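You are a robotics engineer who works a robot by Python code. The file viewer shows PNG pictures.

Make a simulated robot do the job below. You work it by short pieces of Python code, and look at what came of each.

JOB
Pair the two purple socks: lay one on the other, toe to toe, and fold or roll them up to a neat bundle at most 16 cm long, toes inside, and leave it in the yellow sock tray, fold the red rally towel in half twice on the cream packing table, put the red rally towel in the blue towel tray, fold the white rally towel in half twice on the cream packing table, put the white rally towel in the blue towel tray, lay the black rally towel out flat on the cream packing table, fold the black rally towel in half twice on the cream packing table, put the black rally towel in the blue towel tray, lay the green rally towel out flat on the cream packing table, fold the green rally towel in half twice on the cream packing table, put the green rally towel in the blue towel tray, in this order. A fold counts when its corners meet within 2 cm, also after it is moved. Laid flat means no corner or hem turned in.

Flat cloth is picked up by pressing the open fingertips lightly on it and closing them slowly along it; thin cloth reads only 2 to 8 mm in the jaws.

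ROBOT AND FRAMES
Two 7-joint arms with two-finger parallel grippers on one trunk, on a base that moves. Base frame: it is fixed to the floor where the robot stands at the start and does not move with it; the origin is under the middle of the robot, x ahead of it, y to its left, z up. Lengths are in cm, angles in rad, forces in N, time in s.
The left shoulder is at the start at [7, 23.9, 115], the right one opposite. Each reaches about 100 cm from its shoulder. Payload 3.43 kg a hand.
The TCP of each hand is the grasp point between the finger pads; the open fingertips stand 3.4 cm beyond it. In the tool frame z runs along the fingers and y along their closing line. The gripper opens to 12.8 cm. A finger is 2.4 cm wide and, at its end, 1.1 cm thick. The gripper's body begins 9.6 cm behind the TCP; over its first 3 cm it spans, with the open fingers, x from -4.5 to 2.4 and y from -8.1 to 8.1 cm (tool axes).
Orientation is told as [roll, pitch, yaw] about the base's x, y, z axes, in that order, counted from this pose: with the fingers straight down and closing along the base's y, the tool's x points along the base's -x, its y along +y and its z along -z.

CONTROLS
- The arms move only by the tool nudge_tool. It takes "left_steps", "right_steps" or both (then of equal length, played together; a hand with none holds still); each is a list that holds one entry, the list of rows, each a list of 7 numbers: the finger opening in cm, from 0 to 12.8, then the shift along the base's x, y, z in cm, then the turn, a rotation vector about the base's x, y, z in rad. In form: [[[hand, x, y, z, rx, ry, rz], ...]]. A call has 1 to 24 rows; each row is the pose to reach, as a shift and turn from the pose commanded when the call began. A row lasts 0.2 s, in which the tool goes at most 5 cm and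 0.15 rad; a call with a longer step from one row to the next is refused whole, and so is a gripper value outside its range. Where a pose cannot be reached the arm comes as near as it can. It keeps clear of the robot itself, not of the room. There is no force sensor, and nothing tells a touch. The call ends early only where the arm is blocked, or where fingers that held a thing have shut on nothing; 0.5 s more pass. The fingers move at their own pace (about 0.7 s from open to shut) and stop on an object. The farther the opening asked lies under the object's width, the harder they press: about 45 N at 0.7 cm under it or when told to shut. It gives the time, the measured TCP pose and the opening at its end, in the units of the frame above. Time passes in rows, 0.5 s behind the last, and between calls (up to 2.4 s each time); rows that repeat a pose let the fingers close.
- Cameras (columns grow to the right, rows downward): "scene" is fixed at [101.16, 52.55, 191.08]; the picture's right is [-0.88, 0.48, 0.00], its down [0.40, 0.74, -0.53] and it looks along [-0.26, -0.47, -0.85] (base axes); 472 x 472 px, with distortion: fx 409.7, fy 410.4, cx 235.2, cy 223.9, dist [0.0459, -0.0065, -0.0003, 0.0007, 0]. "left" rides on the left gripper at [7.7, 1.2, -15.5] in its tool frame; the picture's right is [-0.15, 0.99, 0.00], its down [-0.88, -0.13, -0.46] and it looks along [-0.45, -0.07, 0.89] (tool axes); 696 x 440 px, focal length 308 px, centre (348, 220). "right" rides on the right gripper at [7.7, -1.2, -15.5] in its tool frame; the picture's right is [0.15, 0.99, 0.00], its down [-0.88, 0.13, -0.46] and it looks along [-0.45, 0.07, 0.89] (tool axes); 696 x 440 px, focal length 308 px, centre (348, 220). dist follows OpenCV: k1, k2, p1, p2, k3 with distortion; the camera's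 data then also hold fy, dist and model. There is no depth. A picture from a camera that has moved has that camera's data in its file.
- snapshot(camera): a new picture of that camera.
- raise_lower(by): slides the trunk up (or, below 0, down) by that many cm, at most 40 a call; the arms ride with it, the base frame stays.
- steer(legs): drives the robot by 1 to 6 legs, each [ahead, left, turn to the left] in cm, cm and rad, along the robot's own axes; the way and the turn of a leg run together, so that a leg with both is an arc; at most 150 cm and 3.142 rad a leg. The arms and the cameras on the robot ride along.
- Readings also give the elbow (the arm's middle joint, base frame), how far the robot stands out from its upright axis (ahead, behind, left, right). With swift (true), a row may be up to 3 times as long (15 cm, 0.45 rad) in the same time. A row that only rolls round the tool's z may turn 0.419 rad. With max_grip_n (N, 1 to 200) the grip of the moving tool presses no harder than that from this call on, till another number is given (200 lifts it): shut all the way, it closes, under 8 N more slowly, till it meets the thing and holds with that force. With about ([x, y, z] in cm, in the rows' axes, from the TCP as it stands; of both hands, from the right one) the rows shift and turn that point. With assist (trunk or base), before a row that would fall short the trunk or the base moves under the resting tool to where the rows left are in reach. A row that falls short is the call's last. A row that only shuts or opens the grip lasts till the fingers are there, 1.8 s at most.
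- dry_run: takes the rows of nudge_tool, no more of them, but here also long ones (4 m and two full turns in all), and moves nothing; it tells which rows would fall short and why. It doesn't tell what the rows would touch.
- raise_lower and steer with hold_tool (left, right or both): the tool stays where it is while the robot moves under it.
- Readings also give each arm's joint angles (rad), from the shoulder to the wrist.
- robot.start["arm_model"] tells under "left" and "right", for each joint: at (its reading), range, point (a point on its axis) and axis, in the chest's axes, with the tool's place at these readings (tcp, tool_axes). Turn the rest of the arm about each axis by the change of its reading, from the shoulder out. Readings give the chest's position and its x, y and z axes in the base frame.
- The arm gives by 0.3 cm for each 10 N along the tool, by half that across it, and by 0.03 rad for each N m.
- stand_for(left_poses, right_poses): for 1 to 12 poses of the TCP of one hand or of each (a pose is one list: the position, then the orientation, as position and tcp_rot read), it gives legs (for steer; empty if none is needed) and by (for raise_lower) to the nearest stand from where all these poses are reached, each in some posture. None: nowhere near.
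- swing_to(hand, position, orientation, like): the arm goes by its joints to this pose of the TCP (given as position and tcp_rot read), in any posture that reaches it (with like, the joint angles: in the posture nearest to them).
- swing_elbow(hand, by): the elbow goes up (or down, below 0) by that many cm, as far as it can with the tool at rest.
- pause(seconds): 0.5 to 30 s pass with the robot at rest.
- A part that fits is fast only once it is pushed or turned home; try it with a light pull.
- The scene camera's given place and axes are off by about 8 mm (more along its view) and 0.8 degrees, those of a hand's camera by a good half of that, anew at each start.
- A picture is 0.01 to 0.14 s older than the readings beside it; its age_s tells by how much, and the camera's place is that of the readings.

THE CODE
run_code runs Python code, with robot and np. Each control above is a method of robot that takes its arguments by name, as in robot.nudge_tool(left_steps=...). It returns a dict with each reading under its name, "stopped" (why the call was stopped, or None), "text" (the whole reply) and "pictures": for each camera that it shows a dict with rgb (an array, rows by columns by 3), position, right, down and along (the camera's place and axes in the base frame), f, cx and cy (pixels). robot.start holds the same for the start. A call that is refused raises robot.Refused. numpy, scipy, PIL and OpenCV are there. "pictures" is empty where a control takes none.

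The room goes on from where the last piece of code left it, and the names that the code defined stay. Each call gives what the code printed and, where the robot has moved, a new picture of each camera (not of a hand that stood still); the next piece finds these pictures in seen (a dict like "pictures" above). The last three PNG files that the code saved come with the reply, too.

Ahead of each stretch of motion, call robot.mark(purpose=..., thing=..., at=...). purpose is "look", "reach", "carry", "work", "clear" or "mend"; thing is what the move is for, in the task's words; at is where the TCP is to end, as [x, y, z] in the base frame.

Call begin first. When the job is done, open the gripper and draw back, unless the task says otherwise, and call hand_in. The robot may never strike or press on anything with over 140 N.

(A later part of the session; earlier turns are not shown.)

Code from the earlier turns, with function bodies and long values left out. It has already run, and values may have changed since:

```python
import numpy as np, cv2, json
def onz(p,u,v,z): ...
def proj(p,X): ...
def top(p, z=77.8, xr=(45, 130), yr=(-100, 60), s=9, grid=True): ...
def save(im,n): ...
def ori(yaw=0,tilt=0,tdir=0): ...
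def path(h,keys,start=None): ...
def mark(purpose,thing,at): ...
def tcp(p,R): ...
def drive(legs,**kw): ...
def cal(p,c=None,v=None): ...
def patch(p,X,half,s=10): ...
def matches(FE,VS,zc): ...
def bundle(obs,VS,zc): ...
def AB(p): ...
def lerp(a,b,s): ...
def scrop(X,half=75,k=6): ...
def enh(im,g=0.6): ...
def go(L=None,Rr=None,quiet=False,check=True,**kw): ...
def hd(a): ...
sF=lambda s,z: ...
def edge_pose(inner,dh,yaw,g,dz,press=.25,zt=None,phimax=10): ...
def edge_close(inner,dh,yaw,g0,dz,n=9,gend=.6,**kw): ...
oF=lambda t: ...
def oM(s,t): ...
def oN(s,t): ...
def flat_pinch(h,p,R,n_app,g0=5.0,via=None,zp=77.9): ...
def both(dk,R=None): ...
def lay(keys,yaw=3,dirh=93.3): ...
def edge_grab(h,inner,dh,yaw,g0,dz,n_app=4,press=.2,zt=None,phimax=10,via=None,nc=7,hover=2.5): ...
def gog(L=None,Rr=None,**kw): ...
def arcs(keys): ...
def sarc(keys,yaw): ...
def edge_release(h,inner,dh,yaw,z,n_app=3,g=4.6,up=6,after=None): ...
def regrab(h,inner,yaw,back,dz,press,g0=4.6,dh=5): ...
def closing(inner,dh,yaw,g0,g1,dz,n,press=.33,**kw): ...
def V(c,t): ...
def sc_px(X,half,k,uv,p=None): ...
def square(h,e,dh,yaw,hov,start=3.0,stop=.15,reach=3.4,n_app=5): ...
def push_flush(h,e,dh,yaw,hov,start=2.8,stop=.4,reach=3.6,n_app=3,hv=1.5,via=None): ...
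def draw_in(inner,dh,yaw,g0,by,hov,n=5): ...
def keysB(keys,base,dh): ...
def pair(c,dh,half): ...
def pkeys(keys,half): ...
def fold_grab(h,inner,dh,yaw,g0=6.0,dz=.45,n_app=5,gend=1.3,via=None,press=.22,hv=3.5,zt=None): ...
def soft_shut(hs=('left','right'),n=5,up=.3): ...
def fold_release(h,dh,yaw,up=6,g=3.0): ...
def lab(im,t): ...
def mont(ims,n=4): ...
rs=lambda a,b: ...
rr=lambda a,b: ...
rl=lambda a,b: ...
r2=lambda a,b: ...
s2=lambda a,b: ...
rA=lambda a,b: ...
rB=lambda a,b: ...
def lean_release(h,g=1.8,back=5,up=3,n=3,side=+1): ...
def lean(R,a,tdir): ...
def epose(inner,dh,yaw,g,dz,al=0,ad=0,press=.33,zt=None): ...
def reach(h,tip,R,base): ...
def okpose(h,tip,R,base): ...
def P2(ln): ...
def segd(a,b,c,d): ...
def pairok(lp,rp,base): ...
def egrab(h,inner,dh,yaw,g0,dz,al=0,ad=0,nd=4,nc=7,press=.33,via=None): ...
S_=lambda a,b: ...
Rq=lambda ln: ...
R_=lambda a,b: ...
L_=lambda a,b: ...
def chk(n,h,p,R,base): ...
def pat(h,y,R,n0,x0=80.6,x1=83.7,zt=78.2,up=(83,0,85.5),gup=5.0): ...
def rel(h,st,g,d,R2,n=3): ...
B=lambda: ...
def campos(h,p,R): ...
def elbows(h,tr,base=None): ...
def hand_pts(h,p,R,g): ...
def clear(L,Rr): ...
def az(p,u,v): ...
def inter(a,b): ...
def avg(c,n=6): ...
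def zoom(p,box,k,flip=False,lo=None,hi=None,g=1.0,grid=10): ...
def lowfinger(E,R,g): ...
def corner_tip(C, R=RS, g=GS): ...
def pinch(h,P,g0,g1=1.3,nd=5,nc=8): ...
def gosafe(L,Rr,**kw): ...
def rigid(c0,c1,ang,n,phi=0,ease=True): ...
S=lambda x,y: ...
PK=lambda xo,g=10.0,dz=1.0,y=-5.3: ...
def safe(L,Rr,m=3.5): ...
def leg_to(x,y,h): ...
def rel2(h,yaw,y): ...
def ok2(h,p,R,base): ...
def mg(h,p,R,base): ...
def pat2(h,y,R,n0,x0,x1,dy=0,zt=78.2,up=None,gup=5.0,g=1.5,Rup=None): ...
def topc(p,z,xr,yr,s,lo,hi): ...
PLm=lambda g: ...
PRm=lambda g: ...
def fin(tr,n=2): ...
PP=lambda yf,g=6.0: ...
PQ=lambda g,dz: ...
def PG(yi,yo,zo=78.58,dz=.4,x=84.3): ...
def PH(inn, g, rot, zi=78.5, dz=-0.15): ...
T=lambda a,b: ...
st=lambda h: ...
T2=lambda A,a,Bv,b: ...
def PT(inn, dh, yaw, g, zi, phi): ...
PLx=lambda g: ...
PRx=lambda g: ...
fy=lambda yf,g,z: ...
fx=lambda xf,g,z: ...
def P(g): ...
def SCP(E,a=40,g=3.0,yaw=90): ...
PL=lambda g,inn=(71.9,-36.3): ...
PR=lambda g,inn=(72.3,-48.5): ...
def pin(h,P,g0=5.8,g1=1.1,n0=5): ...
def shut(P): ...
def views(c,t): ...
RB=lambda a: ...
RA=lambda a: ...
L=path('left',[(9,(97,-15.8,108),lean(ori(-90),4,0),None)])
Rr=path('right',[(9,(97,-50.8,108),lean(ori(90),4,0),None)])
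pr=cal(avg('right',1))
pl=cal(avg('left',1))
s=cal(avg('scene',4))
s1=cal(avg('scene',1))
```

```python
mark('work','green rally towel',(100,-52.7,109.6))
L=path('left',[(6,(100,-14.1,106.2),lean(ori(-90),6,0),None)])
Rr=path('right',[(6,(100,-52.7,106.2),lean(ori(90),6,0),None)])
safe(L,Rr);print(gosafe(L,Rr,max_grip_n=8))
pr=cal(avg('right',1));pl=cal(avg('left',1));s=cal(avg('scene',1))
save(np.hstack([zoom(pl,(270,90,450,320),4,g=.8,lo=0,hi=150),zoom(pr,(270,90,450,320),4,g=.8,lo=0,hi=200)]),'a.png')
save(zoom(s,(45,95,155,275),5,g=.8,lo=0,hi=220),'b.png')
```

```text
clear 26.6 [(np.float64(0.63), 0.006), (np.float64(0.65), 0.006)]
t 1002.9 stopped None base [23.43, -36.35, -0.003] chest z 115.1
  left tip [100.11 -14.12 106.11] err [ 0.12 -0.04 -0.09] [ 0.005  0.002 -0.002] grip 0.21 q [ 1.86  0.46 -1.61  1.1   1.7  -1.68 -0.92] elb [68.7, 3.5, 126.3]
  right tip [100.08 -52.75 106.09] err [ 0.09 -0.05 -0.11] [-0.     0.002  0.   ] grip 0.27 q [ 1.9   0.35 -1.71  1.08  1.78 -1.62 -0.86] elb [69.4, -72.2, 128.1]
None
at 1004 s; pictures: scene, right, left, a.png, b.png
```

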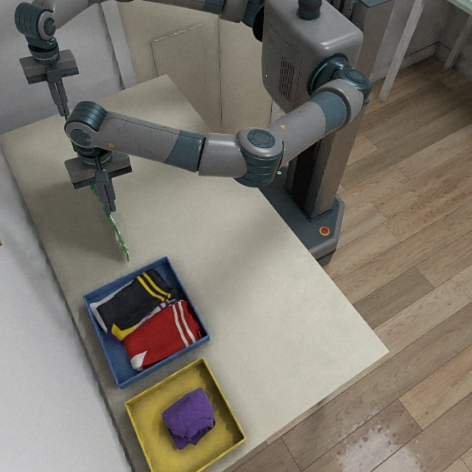

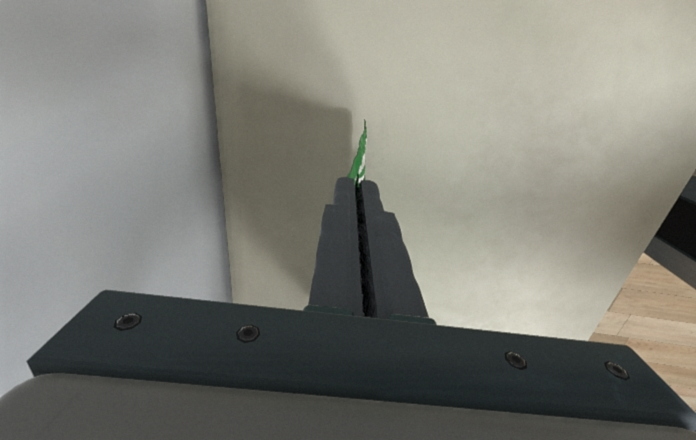

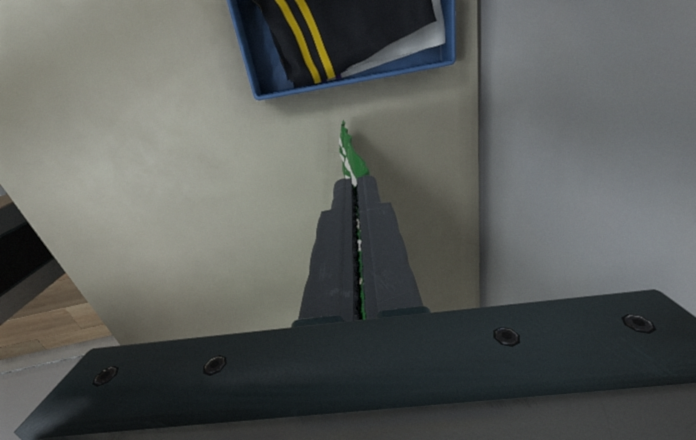

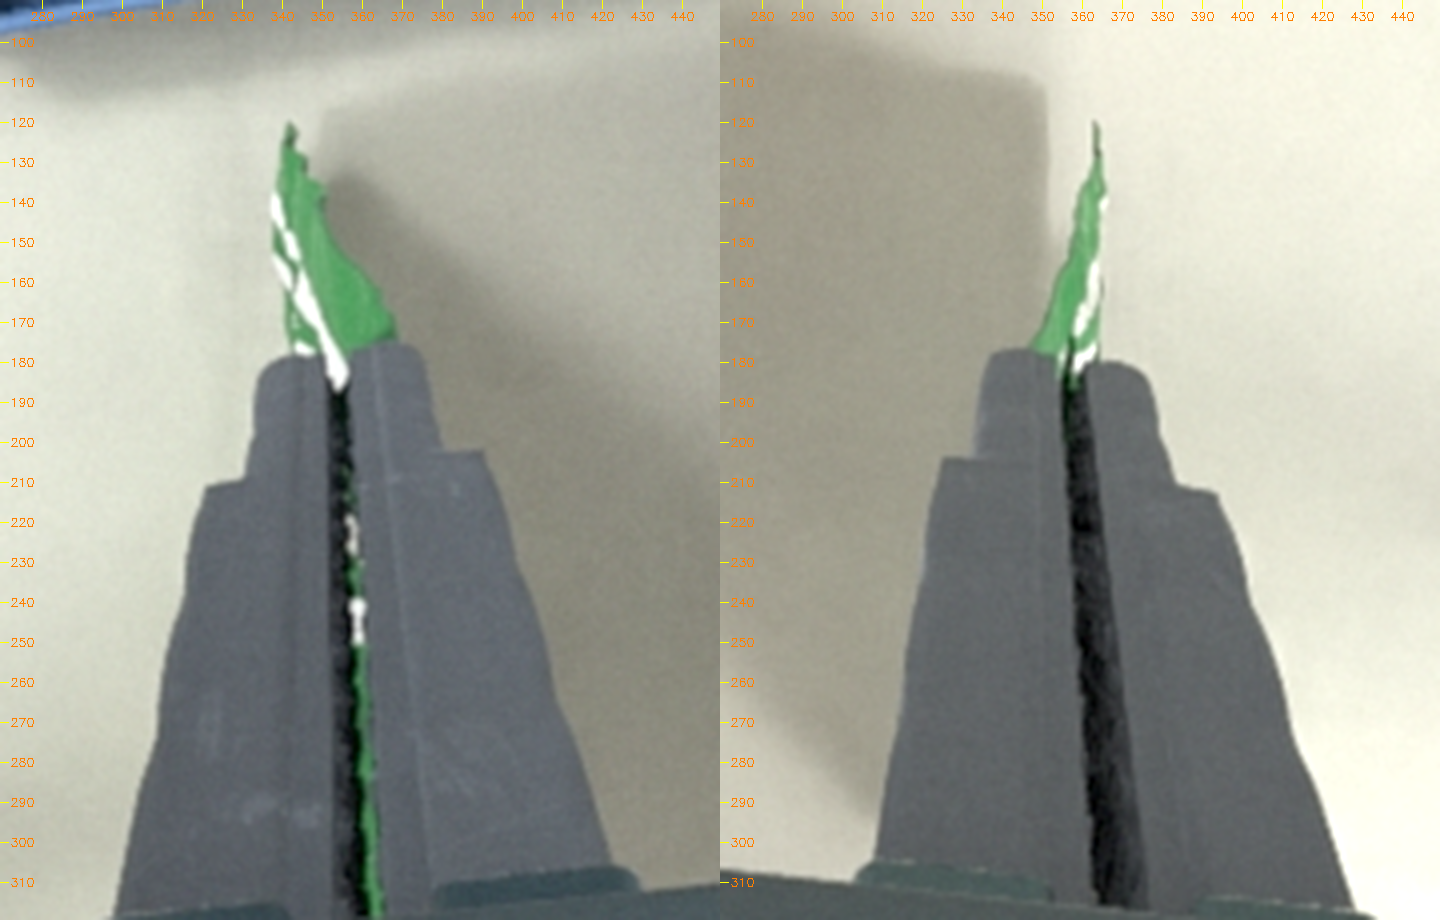

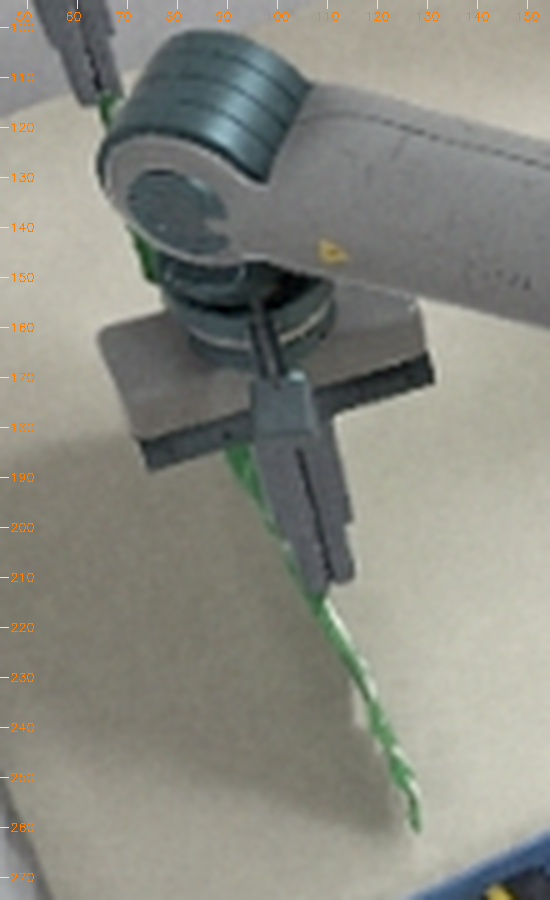

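```python
yl,yr=-14.1,-52.8
K=[(7,108,105.6,14),(2,107.5,105.0,15),(3,104.5,102.3,16),(3,99,99.2,18),(5,89.5,91.5,22),(5,79.5,81.9,28),(4,75.8,78.95,32)]
L=path('left',[(n,(x,yl,z),ori(-90,a,0),None) for n,x,z,a in K])
Rr=path('right',[(n,(x,yr,z),ori(90,a,0),None) for n,x,z,a in K])
print(elbows('right',Rr)[::4]);mark('work','green rally towel',tcp(*Rr[-1][:2]))
safe(L,Rr);print(gosafe(L,Rr,max_grip_n=15))
pr=cal(avg('right',3));pl=cal(avg('left',3));s=cal(avg('scene',6))
save(np.vstack([enh(pl['rgb'],.8),enh(pr['rgb'],.9)]),'a.png')
save(enh(top(s,78.2,xr=(62,110),yr=(-62,-5),s=16),.8),'b.png')
```

```text
[(-70, 128, 0.0), (-66, 127, 0.0), (-69, 126, 0.0), (-75, 126, 0.0), (-80, 125, 0.0), (-84, 122, 0.0), (-85, 117, 0.0), (-84, 113, 0.0)]
clear 29.6 [(np.float64(3.19), 0.021), (np.float64(3.19), 0.021)]
t 1012.4 stopped None base [23.43, -36.35, -0.003] chest z 114.89
  left tip [ 75.81 -14.19  78.98] err [ 0.01 -0.08  0.03] [-0.003 -0.     0.002] grip 0.21 q [ 1.44  0.88 -1.9   2.44  0.62 -1.42  0.15] elb [59.7, 18.7, 110.1]
  right tip [ 75.85 -52.77  78.88] err [ 0.05  0.02 -0.07] [ 0.004 -0.    -0.002] grip 0.27 q [ 1.56  0.66 -2.04  2.42  0.65 -1.44  0.36] elb [65.7, -84.5, 113.0]
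None
at 1012 s; pictures: scene, right, left, a.png, b.png
```

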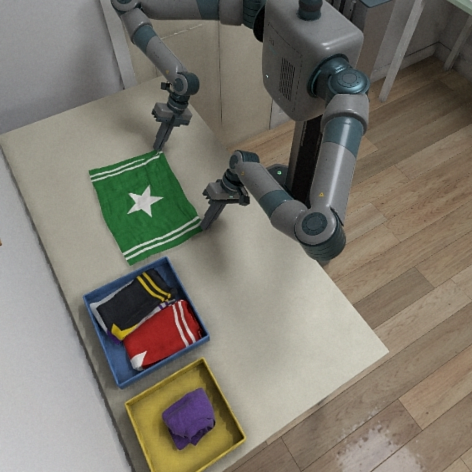

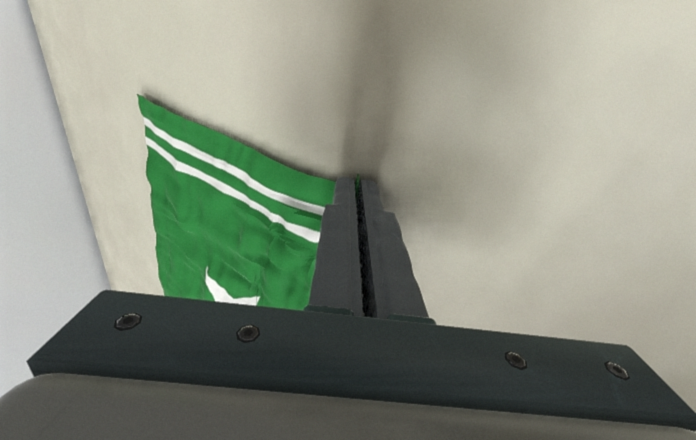

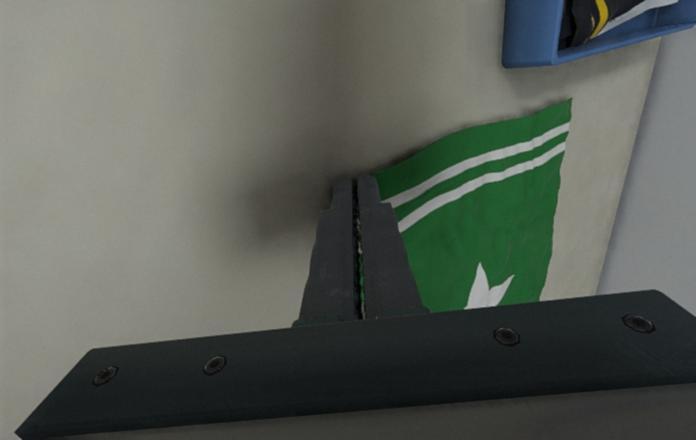

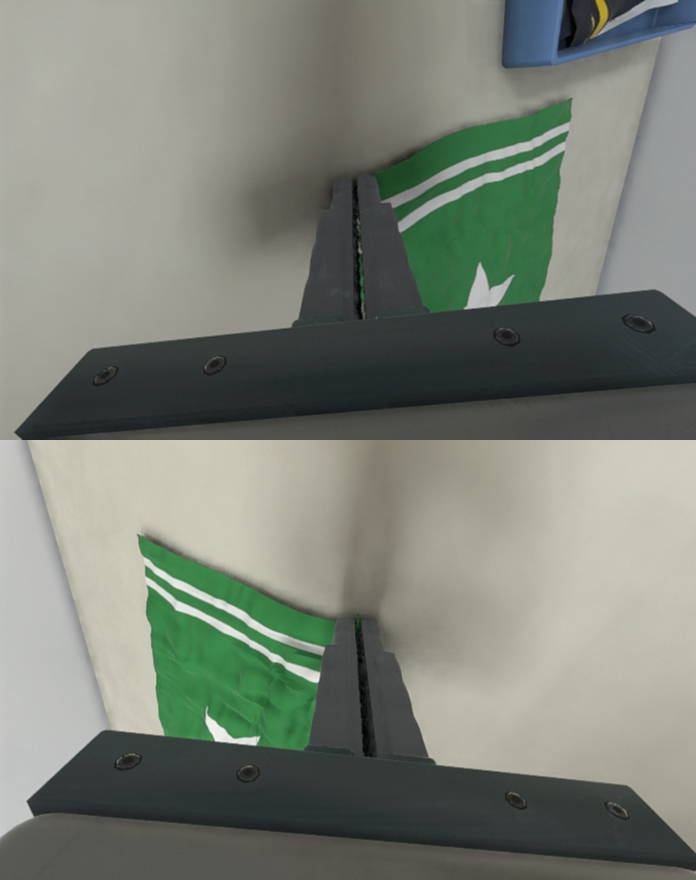

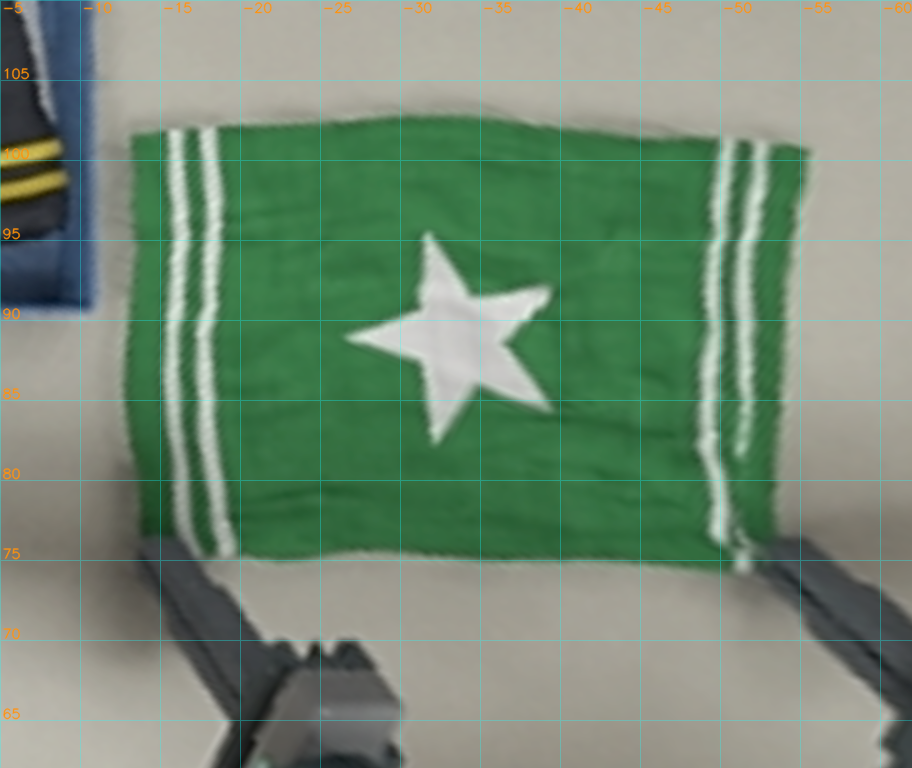

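```python
mark('clear','green rally towel',(74,-51,90))
L=path('left',lean_release('left',g=2.4,back=3,up=1.5)+[(5,(74.5,-16,86.5),ori(-90,6,0),4.8)])
Rr=path('right',lean_release('right',g=2.4,back=3,up=1.5)+[(5,(74.5,-50.5,86.5),ori(90,6,0),4.8)])
safe(L,Rr);print(gosafe(L,Rr))
pr=cal(avg('right',5));pl=cal(avg('left',5));s=cal(avg('scene',8))
save(np.hstack([enh(top(pl,78.2,xr=(70,104),yr=(-26,-9),s=28),.7),enh(top(pr,78.2,xr=(70,104),yr=(-58,-41),s=28),.8)]),'a.png')
save(enh(top(s,78.2,xr=(62,110),yr=(-62,-5),s=16),.8),'b.png')
u,v=proj(pl,(75,-14,78.3)).astype(int);u2,v2=proj(pr,(75,-52,78.3)).astype(int)
save(np.hstack([zoom(pl,(u-50,v-45,u+70,v+65),7,g=.8,lo=0,hi=160),zoom(pr,(u2-70,v2-45,u2+50,v2+65),7,g=.8,lo=0,hi=220)]),'c.png')
```

```text
clear 25.5 [(np.float64(1.35), 0.091), (np.float64(1.35), 0.091)]
t 1015.4 stopped None base [23.43, -36.35, -0.003] chest z 115.01
  left tip [ 74.57 -16.09  86.45] err [ 0.08 -0.08 -0.05] [-0.002  0.002 -0.001] grip 4.8 q [ 1.7   0.8  -1.78  2.21  1.47 -1.41 -0.16] elb [62.3, 16.2, 118.4]
  right tip [ 74.63 -50.48  86.44] err [ 0.14  0.01 -0.06] [ 0.003  0.002 -0.002] grip 4.77 q [ 1.77  0.63 -1.87  2.17  1.5  -1.32 -0.03] elb [66.1, -83.1, 121.4]
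None
at 1015 s; pictures: scene, right, left, a.png, b.png, c.png
```

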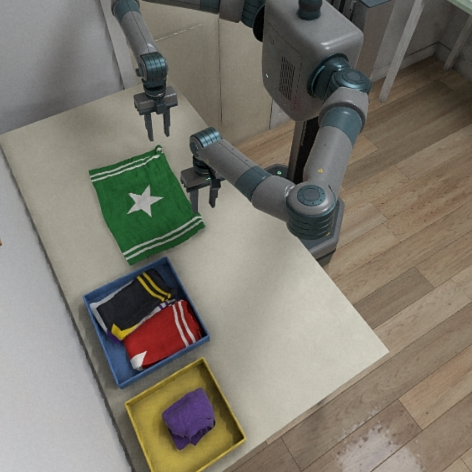

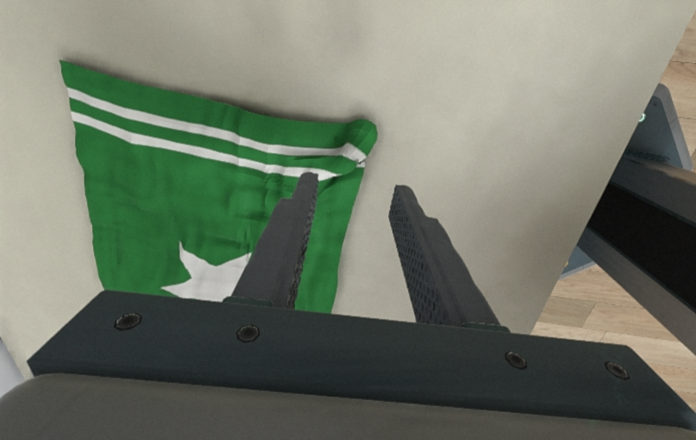

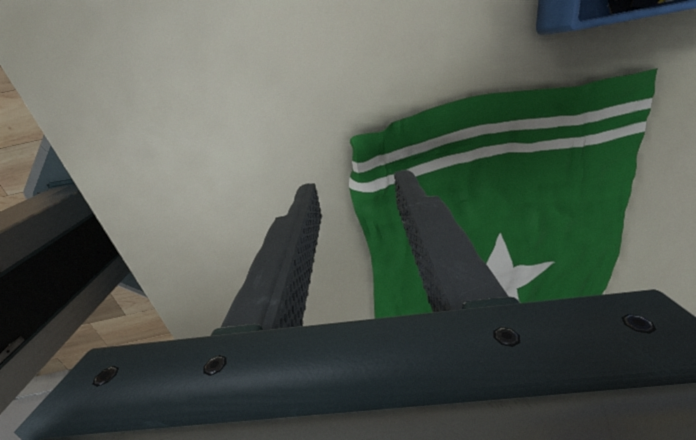

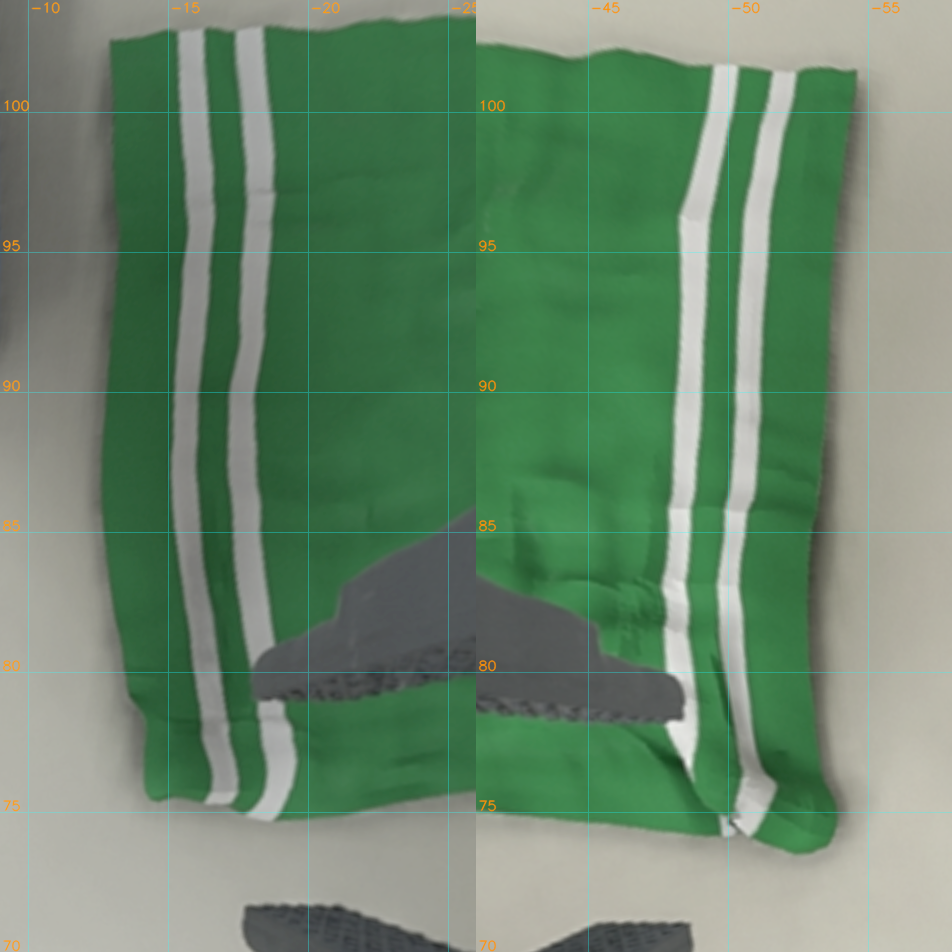

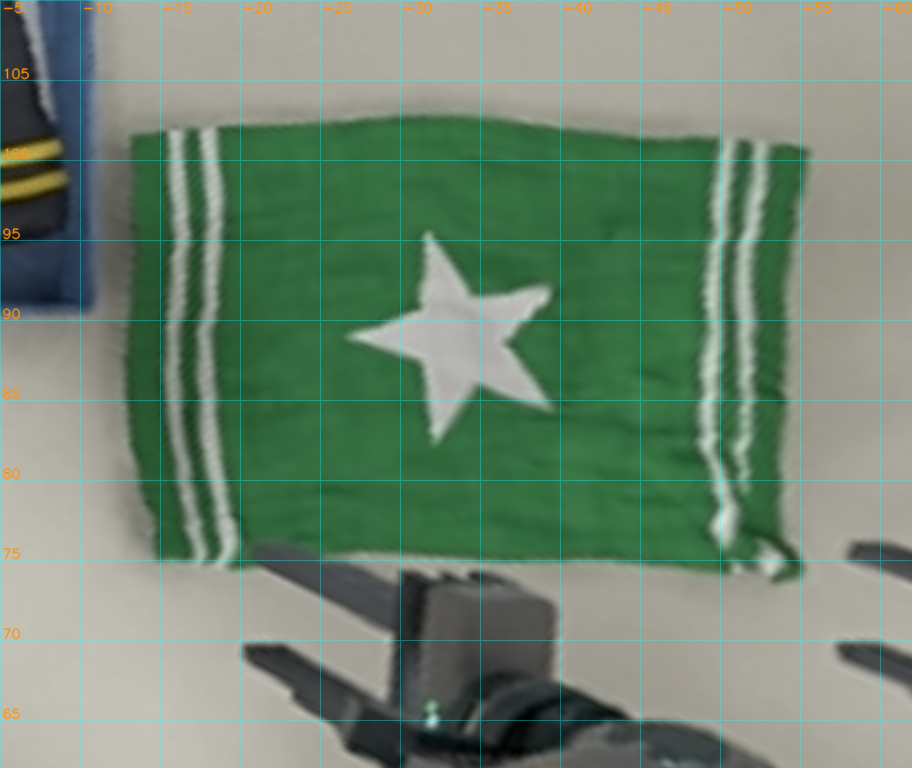

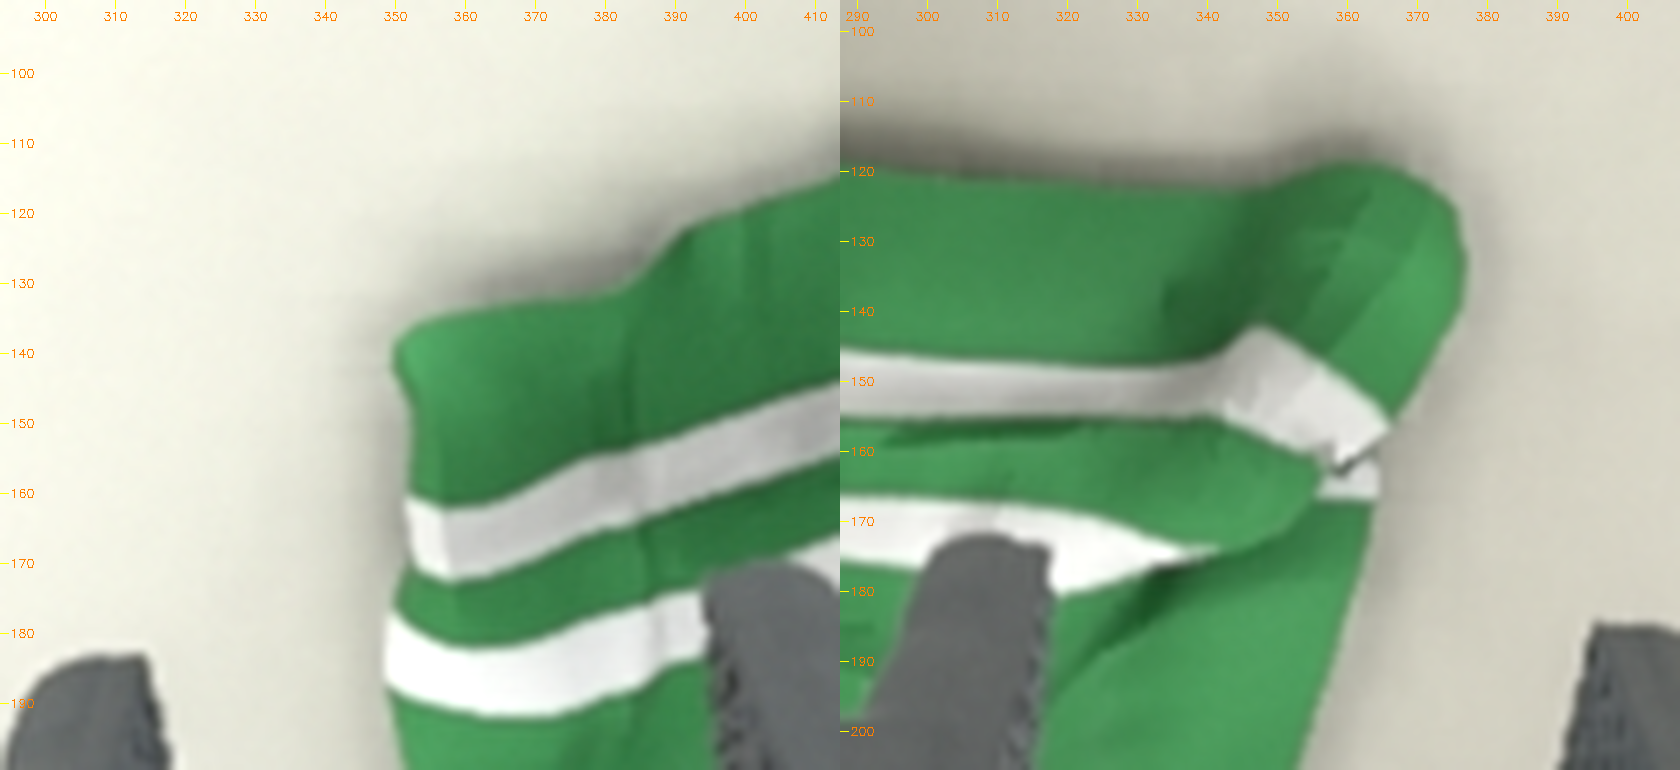

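```python
s=cal(avg('scene',20));pr=cal(avg('right',16));pl=cal(avg('left',16))
u,v=proj(s,(76,-52,78.5)).astype(int);u2,v2=proj(s,(76,-15,78.5)).astype(int)
save(np.hstack([zoom(s,(u2-20,v2-20,u2+20,v2+20),20,g=.9,lo=20,hi=210),zoom(s,(u-20,v-20,u+20,v+20),20,g=.9,lo=20,hi=210)]),'a.png')
def gz(p,box,k):
    x0,y0,x1,y1=box;im=p['rgb'][y0:y1,x0:x1].astype(np.float32);g=im[...,1]
    m=(im[...,1]>im[...,0]*1.3);lo,hi=np.percentile(g[m],1),np.percentile(g[m],99.5)
    return zoom(p,box,k,g=1,lo=lo-10,hi=hi+10)
save(np.hstack([gz(pl,(335,110,415,200),10),gz(pr,(310,105,390,195),10)]),'b.png')
print(pr['position'],pl['position'])
```

```text
[ 74.051844   -58.03206159 105.34496716] [ 73.41359294  -8.56724164 104.97480499]
at 1015 s; pictures: a.png, b.png
```

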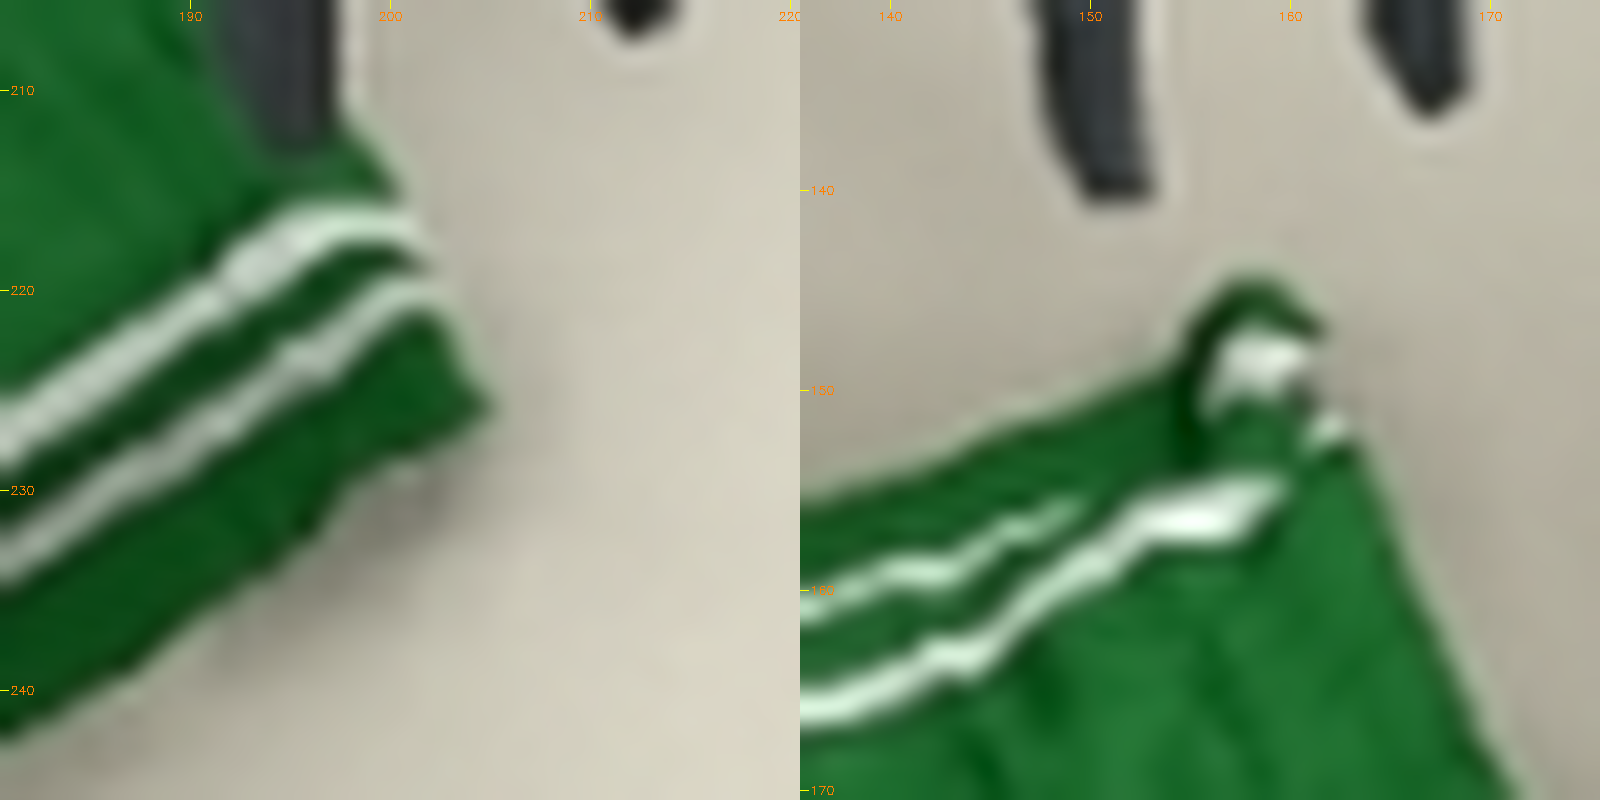

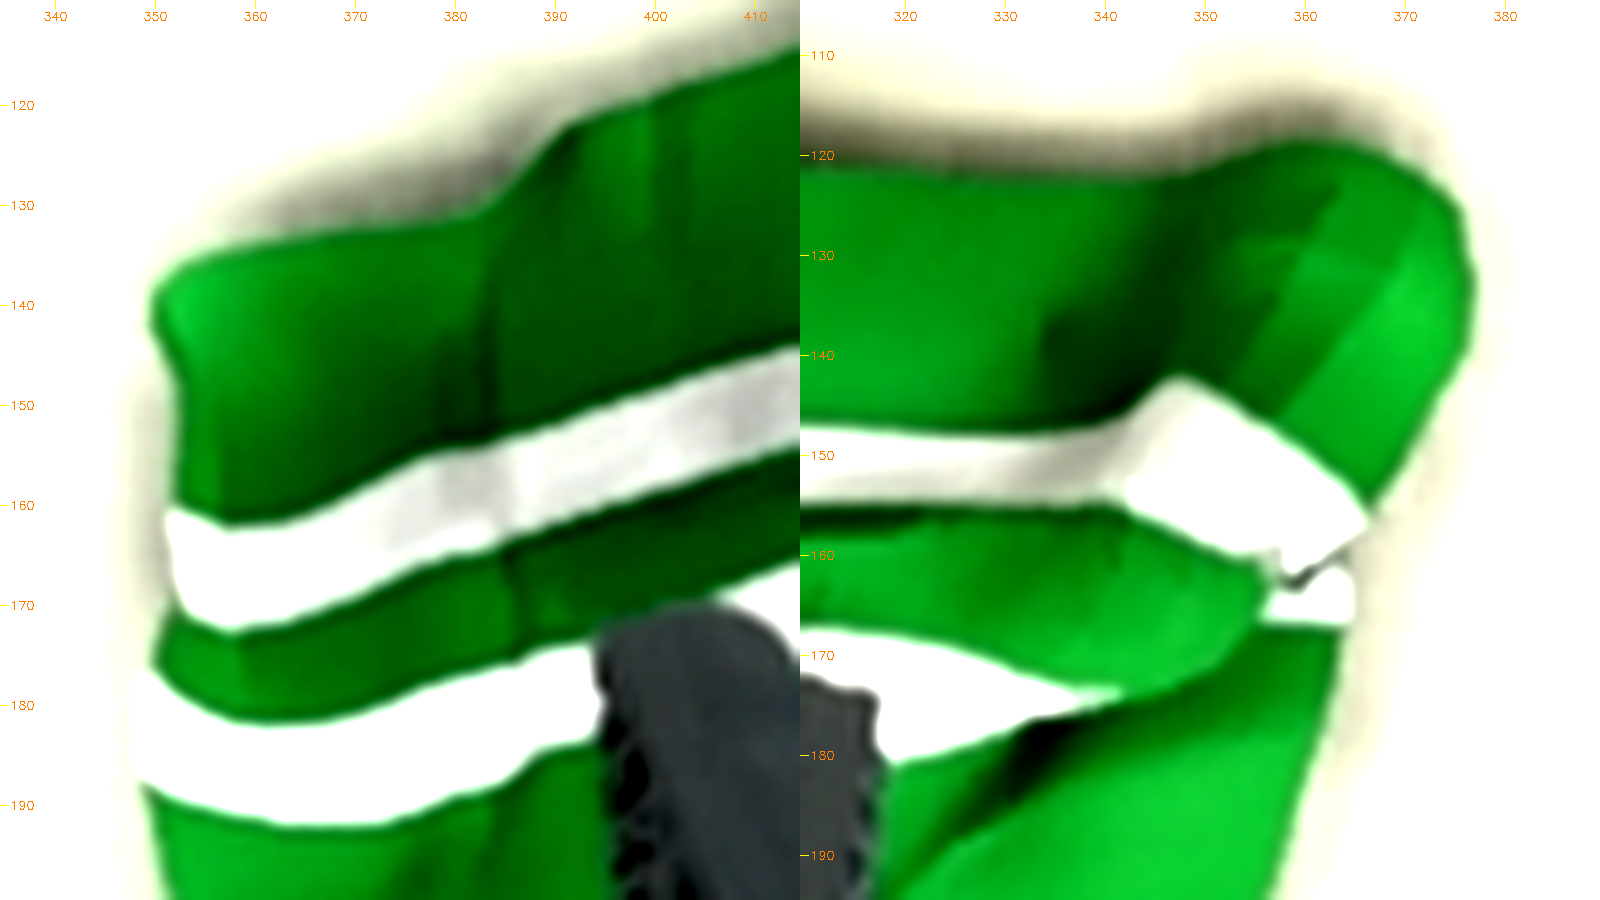

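```python
print('s1 end',T2(pr,(363,159),s,(160.5,148.5)))
print('s2 end',T2(pr,(364,164),s,(162.3,152)))
print('s1 apex',T2(pr,(350,150),s,(157.5,148.5)))
print('tip?',T2(pr,(376,132),s,(161.5,147)))
print('hem apex',T2(pr,(362,119),s,(158,144.3)))
print('s2 hump',T2(pr,(325,174),s,(155,156.5)))
print('left corner',T2(pl,(350,139),s,(205,226)),'left s1 end',T2(pl,(352,165),s,(202.3,220)))
for px in ((376,132),(366,157),(364,167),(358,200)): print(px,[onz(pr,*px,z).round(1) for z in (78.2,79.2,80.2)])
```

```text
s1 end (array([ 74.52, -51.05,  80.1 ]), 0.18)
s2 end (array([ 74.36, -50.28,  78.9 ]), 0.17)
s1 apex (array([ 75.59, -51.58,  80.1 ]), 0.07)
tip? (array([ 73.68, -53.06,  78.51]), 0.03)
hem apex (array([ 74.75, -54.01,  79.51]), 0.22)
s2 hump (array([ 77.63, -48.99,  79.49]), 0.2)
left corner (array([ 75.33, -14.1 ,  79.42]), 0.04) left s1 end (array([ 75.18, -16.14,  80.06]), 0.02)
(376, 132) [array([ 73.7, -53. ,  78.2]), array([ 73.7, -53.2,  79.2]), array([ 73.7, -53.4,  80.2])]
(366, 157) [array([ 74.1, -50.7,  78.2]), array([ 74.1, -51. ,  79.2]), array([ 74.1, -51.2,  80.2])]
(364, 167) [array([ 74.2, -49.8,  78.2]), array([ 74.1, -50.1,  79.2]), array([ 74.1, -50.4,  80.2])]
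(358, 200) [array([ 74.2, -46.5,  78.2]), array([ 74.2, -46.9,  79.2]), array([ 74.2, -47.3,  80.2])]
at 1015 s; pictures: none, as the robot has not moved
```

```python
RL,RR=ori(-90),ori(90)
L=path('left',[(4,(77.6,-15.9,81.4),RL,0.6),(3,(76.6,-15.6,78.4),None,None),(1,(76.4,-15.5,78.0),None,None),(4,(76.2,-14.7,78.0),None,None),(1,(76.2,-14.7,78.7),None,None),(4,(77.5,-15.8,85.5),None,4.8)])
Rr=path('right',[(4,(75.6,-50.4,81.6),RR,0.6),(2,(75.5,-51.0,80.1),None,None),(3,(75.3,-52.3,78.25),None,None),(3,(75.2,-53.0,77.98),None,None),(1,(75.2,-53.0,78.7),None,None),(4,(76.5,-51.5,85.5),None,4.8)])
mark('work','green rally towel',(75.2,-53,81.4))
safe(L,Rr);print(gosafe(L,Rr))
pr=cal(avg('right',6));pl=cal(avg('left',6));s=cal(avg('scene',10))
save(np.hstack([enh(top(pl,78.2,xr=(70,104),yr=(-26,-9),s=28),.7),enh(top(pr,78.2,xr=(70,104),yr=(-58,-41),s=28),.8)]),'a.png')
save(enh(top(s,78.2,xr=(62,110),yr=(-62,-5),s=16),.8),'b.png')
u,v=proj(pl,(75,-14,78.3)).astype(int);u2,v2=proj(pr,(75,-53,78.3)).astype(int)
save(np.hstack([zoom(pl,(u-50,v-45,u+70,v+65),7,g=.8,lo=0,hi=160),zoom(pr,(u2-70,v2-45,u2+50,v2+65),7,g=.8,lo=0,hi=220)]),'c.png')
```

```text
clear 25.5 [(np.float64(2.4), 0.026), (np.float64(2.42), 0.026)]
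t 1019.3 stopped None base [23.43, -36.35, -0.003] chest z 114.9
  left tip [ 77.55 -15.86  85.45] err [ 0.06 -0.05 -0.05] [-0.002  0.002 -0.003] grip 4.77 q [ 1.66  0.76 -1.76  2.02  1.58 -1.43 -0.32] elb [63.6, 14.8, 117.5]
  right tip [ 76.62 -51.45  85.43] err [ 0.13  0.04 -0.07] [0.002 0.003 0.   ] grip 4.8 q [ 1.76  0.62 -1.88  2.02  1.62 -1.32 -0.21] elb [66.3, -82.9, 120.7]
None
at 1019 s; pictures: scene, right, left, a.png, b.png, c.png
```

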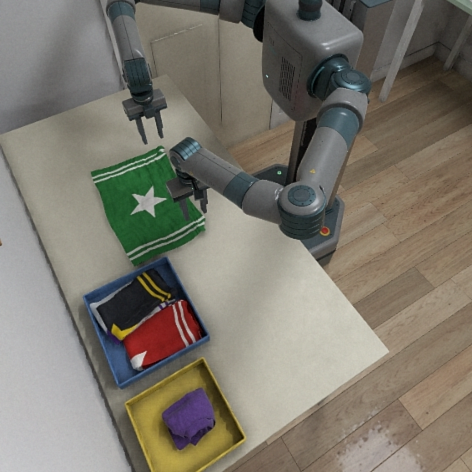

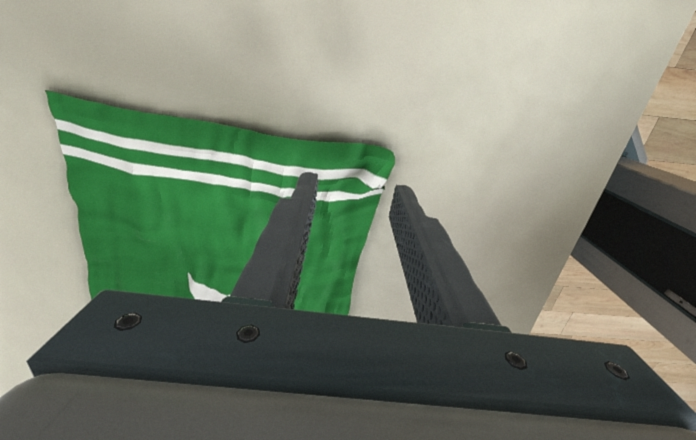

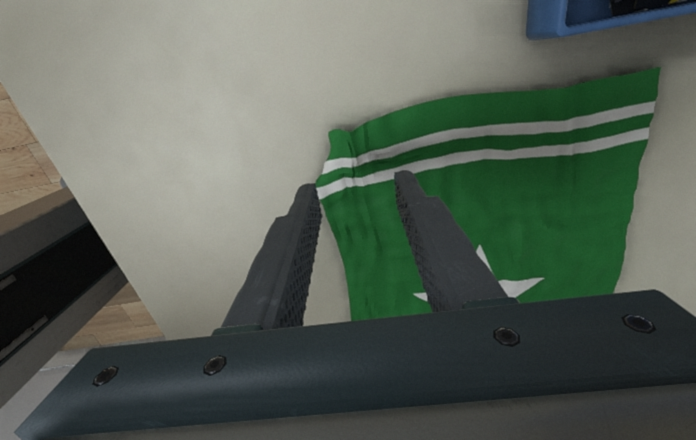

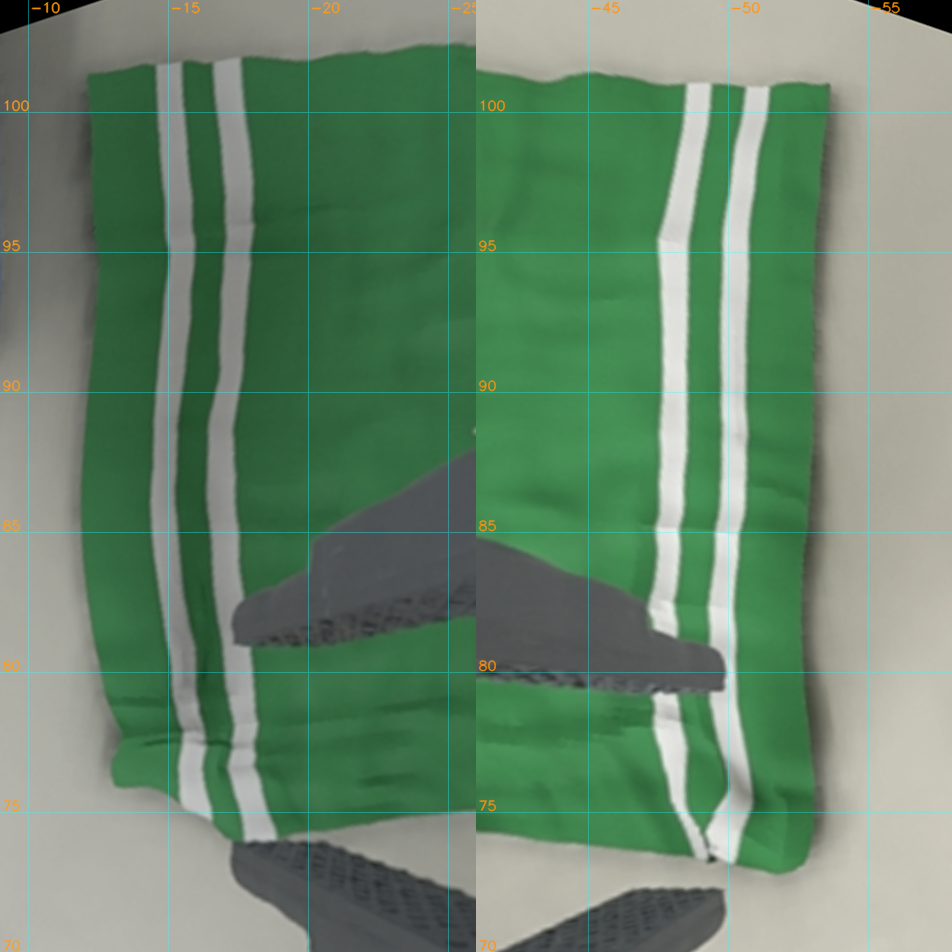

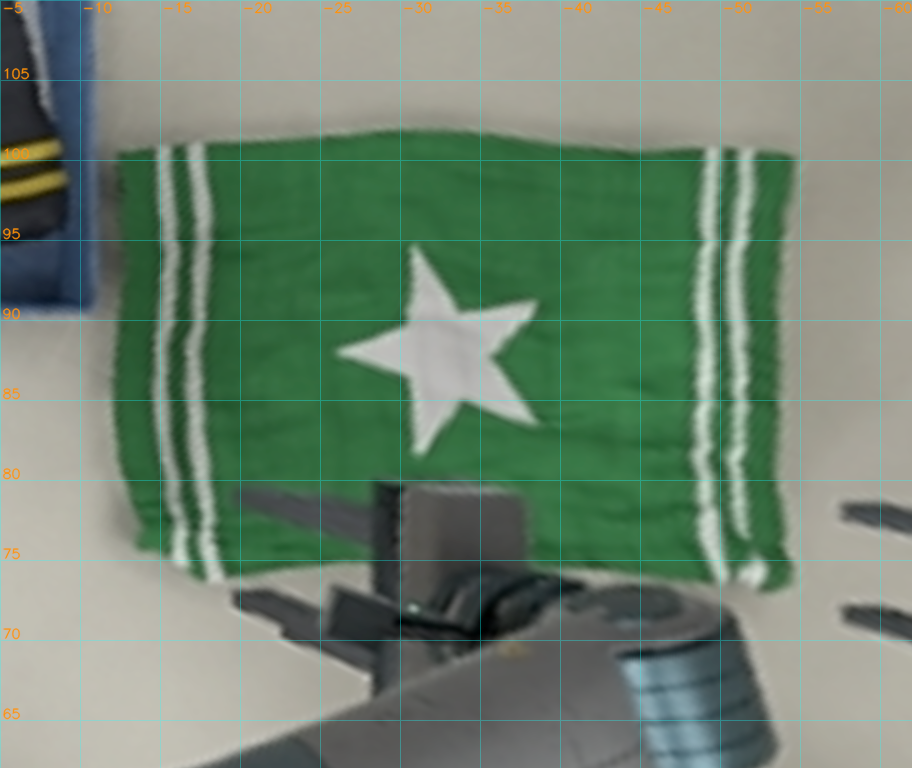

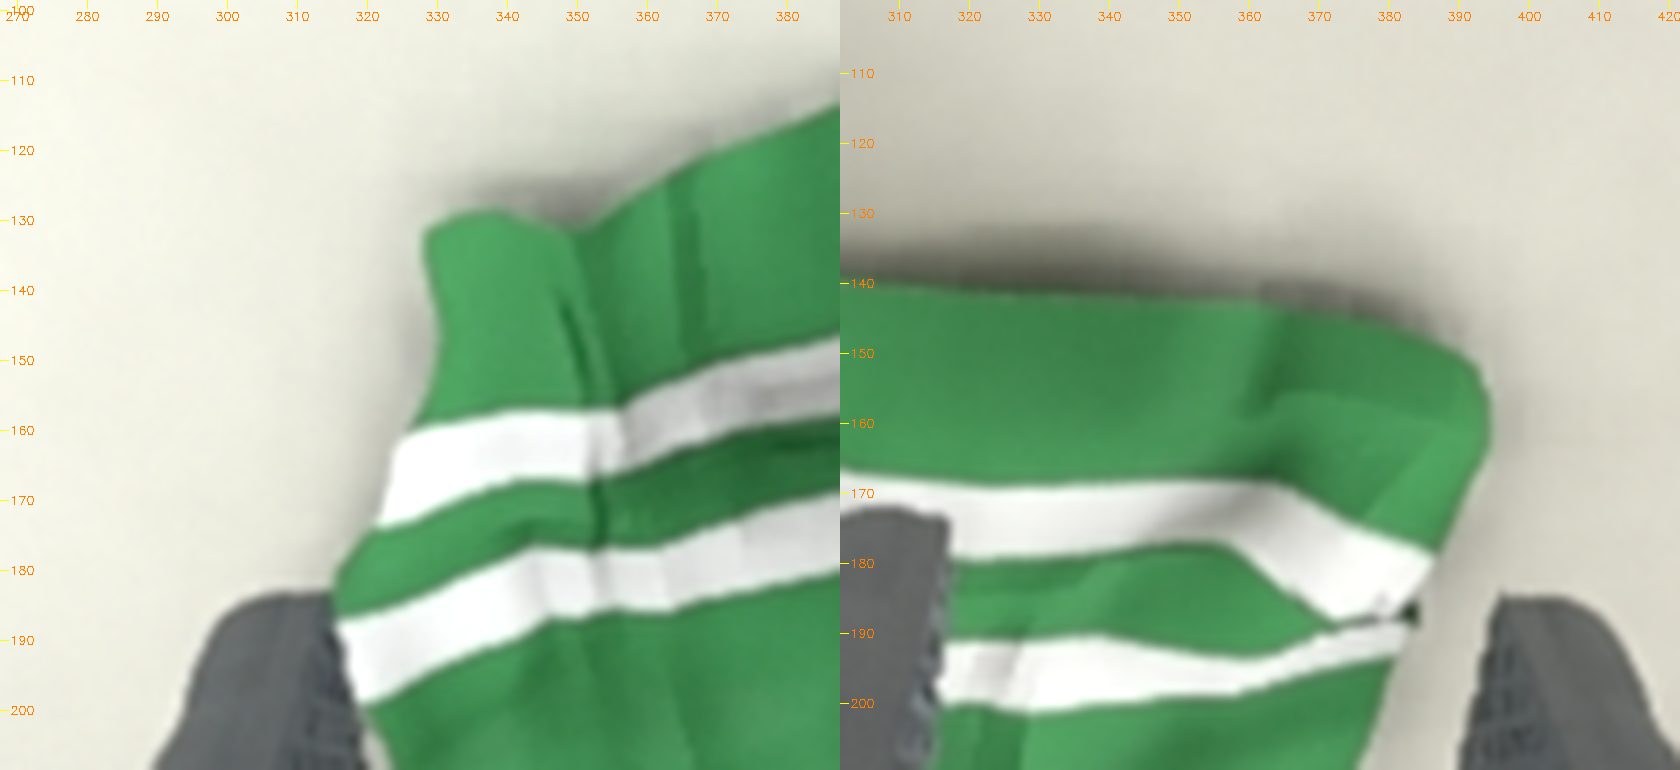

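```python
s=cal(avg('scene',24));pr=cal(avg('right',16));pl=cal(avg('left',16))
u,v=proj(s,(75,-51,78.5)).astype(int);u2,v2=proj(s,(76,-14,78.5)).astype(int)
save(np.hstack([zoom(s,(u2-20,v2-20,u2+20,v2+20),20,g=.9,lo=20,hi=210),zoom(s,(u-20,v-20,u+20,v+20),20,g=.9,lo=20,hi=210)]),'a.png')
save(np.hstack([gz(pl,(305,110,385,200),10),gz(pr,(330,125,410,215),10)]),'b.png')
print(pr['position'],pl['position'])
```

```text
[ 78.05335622 -58.98184246 104.3025661 ] [ 78.35063859  -8.36631758 104.00072971]
at 1019 s; pictures: a.png, b.png
```

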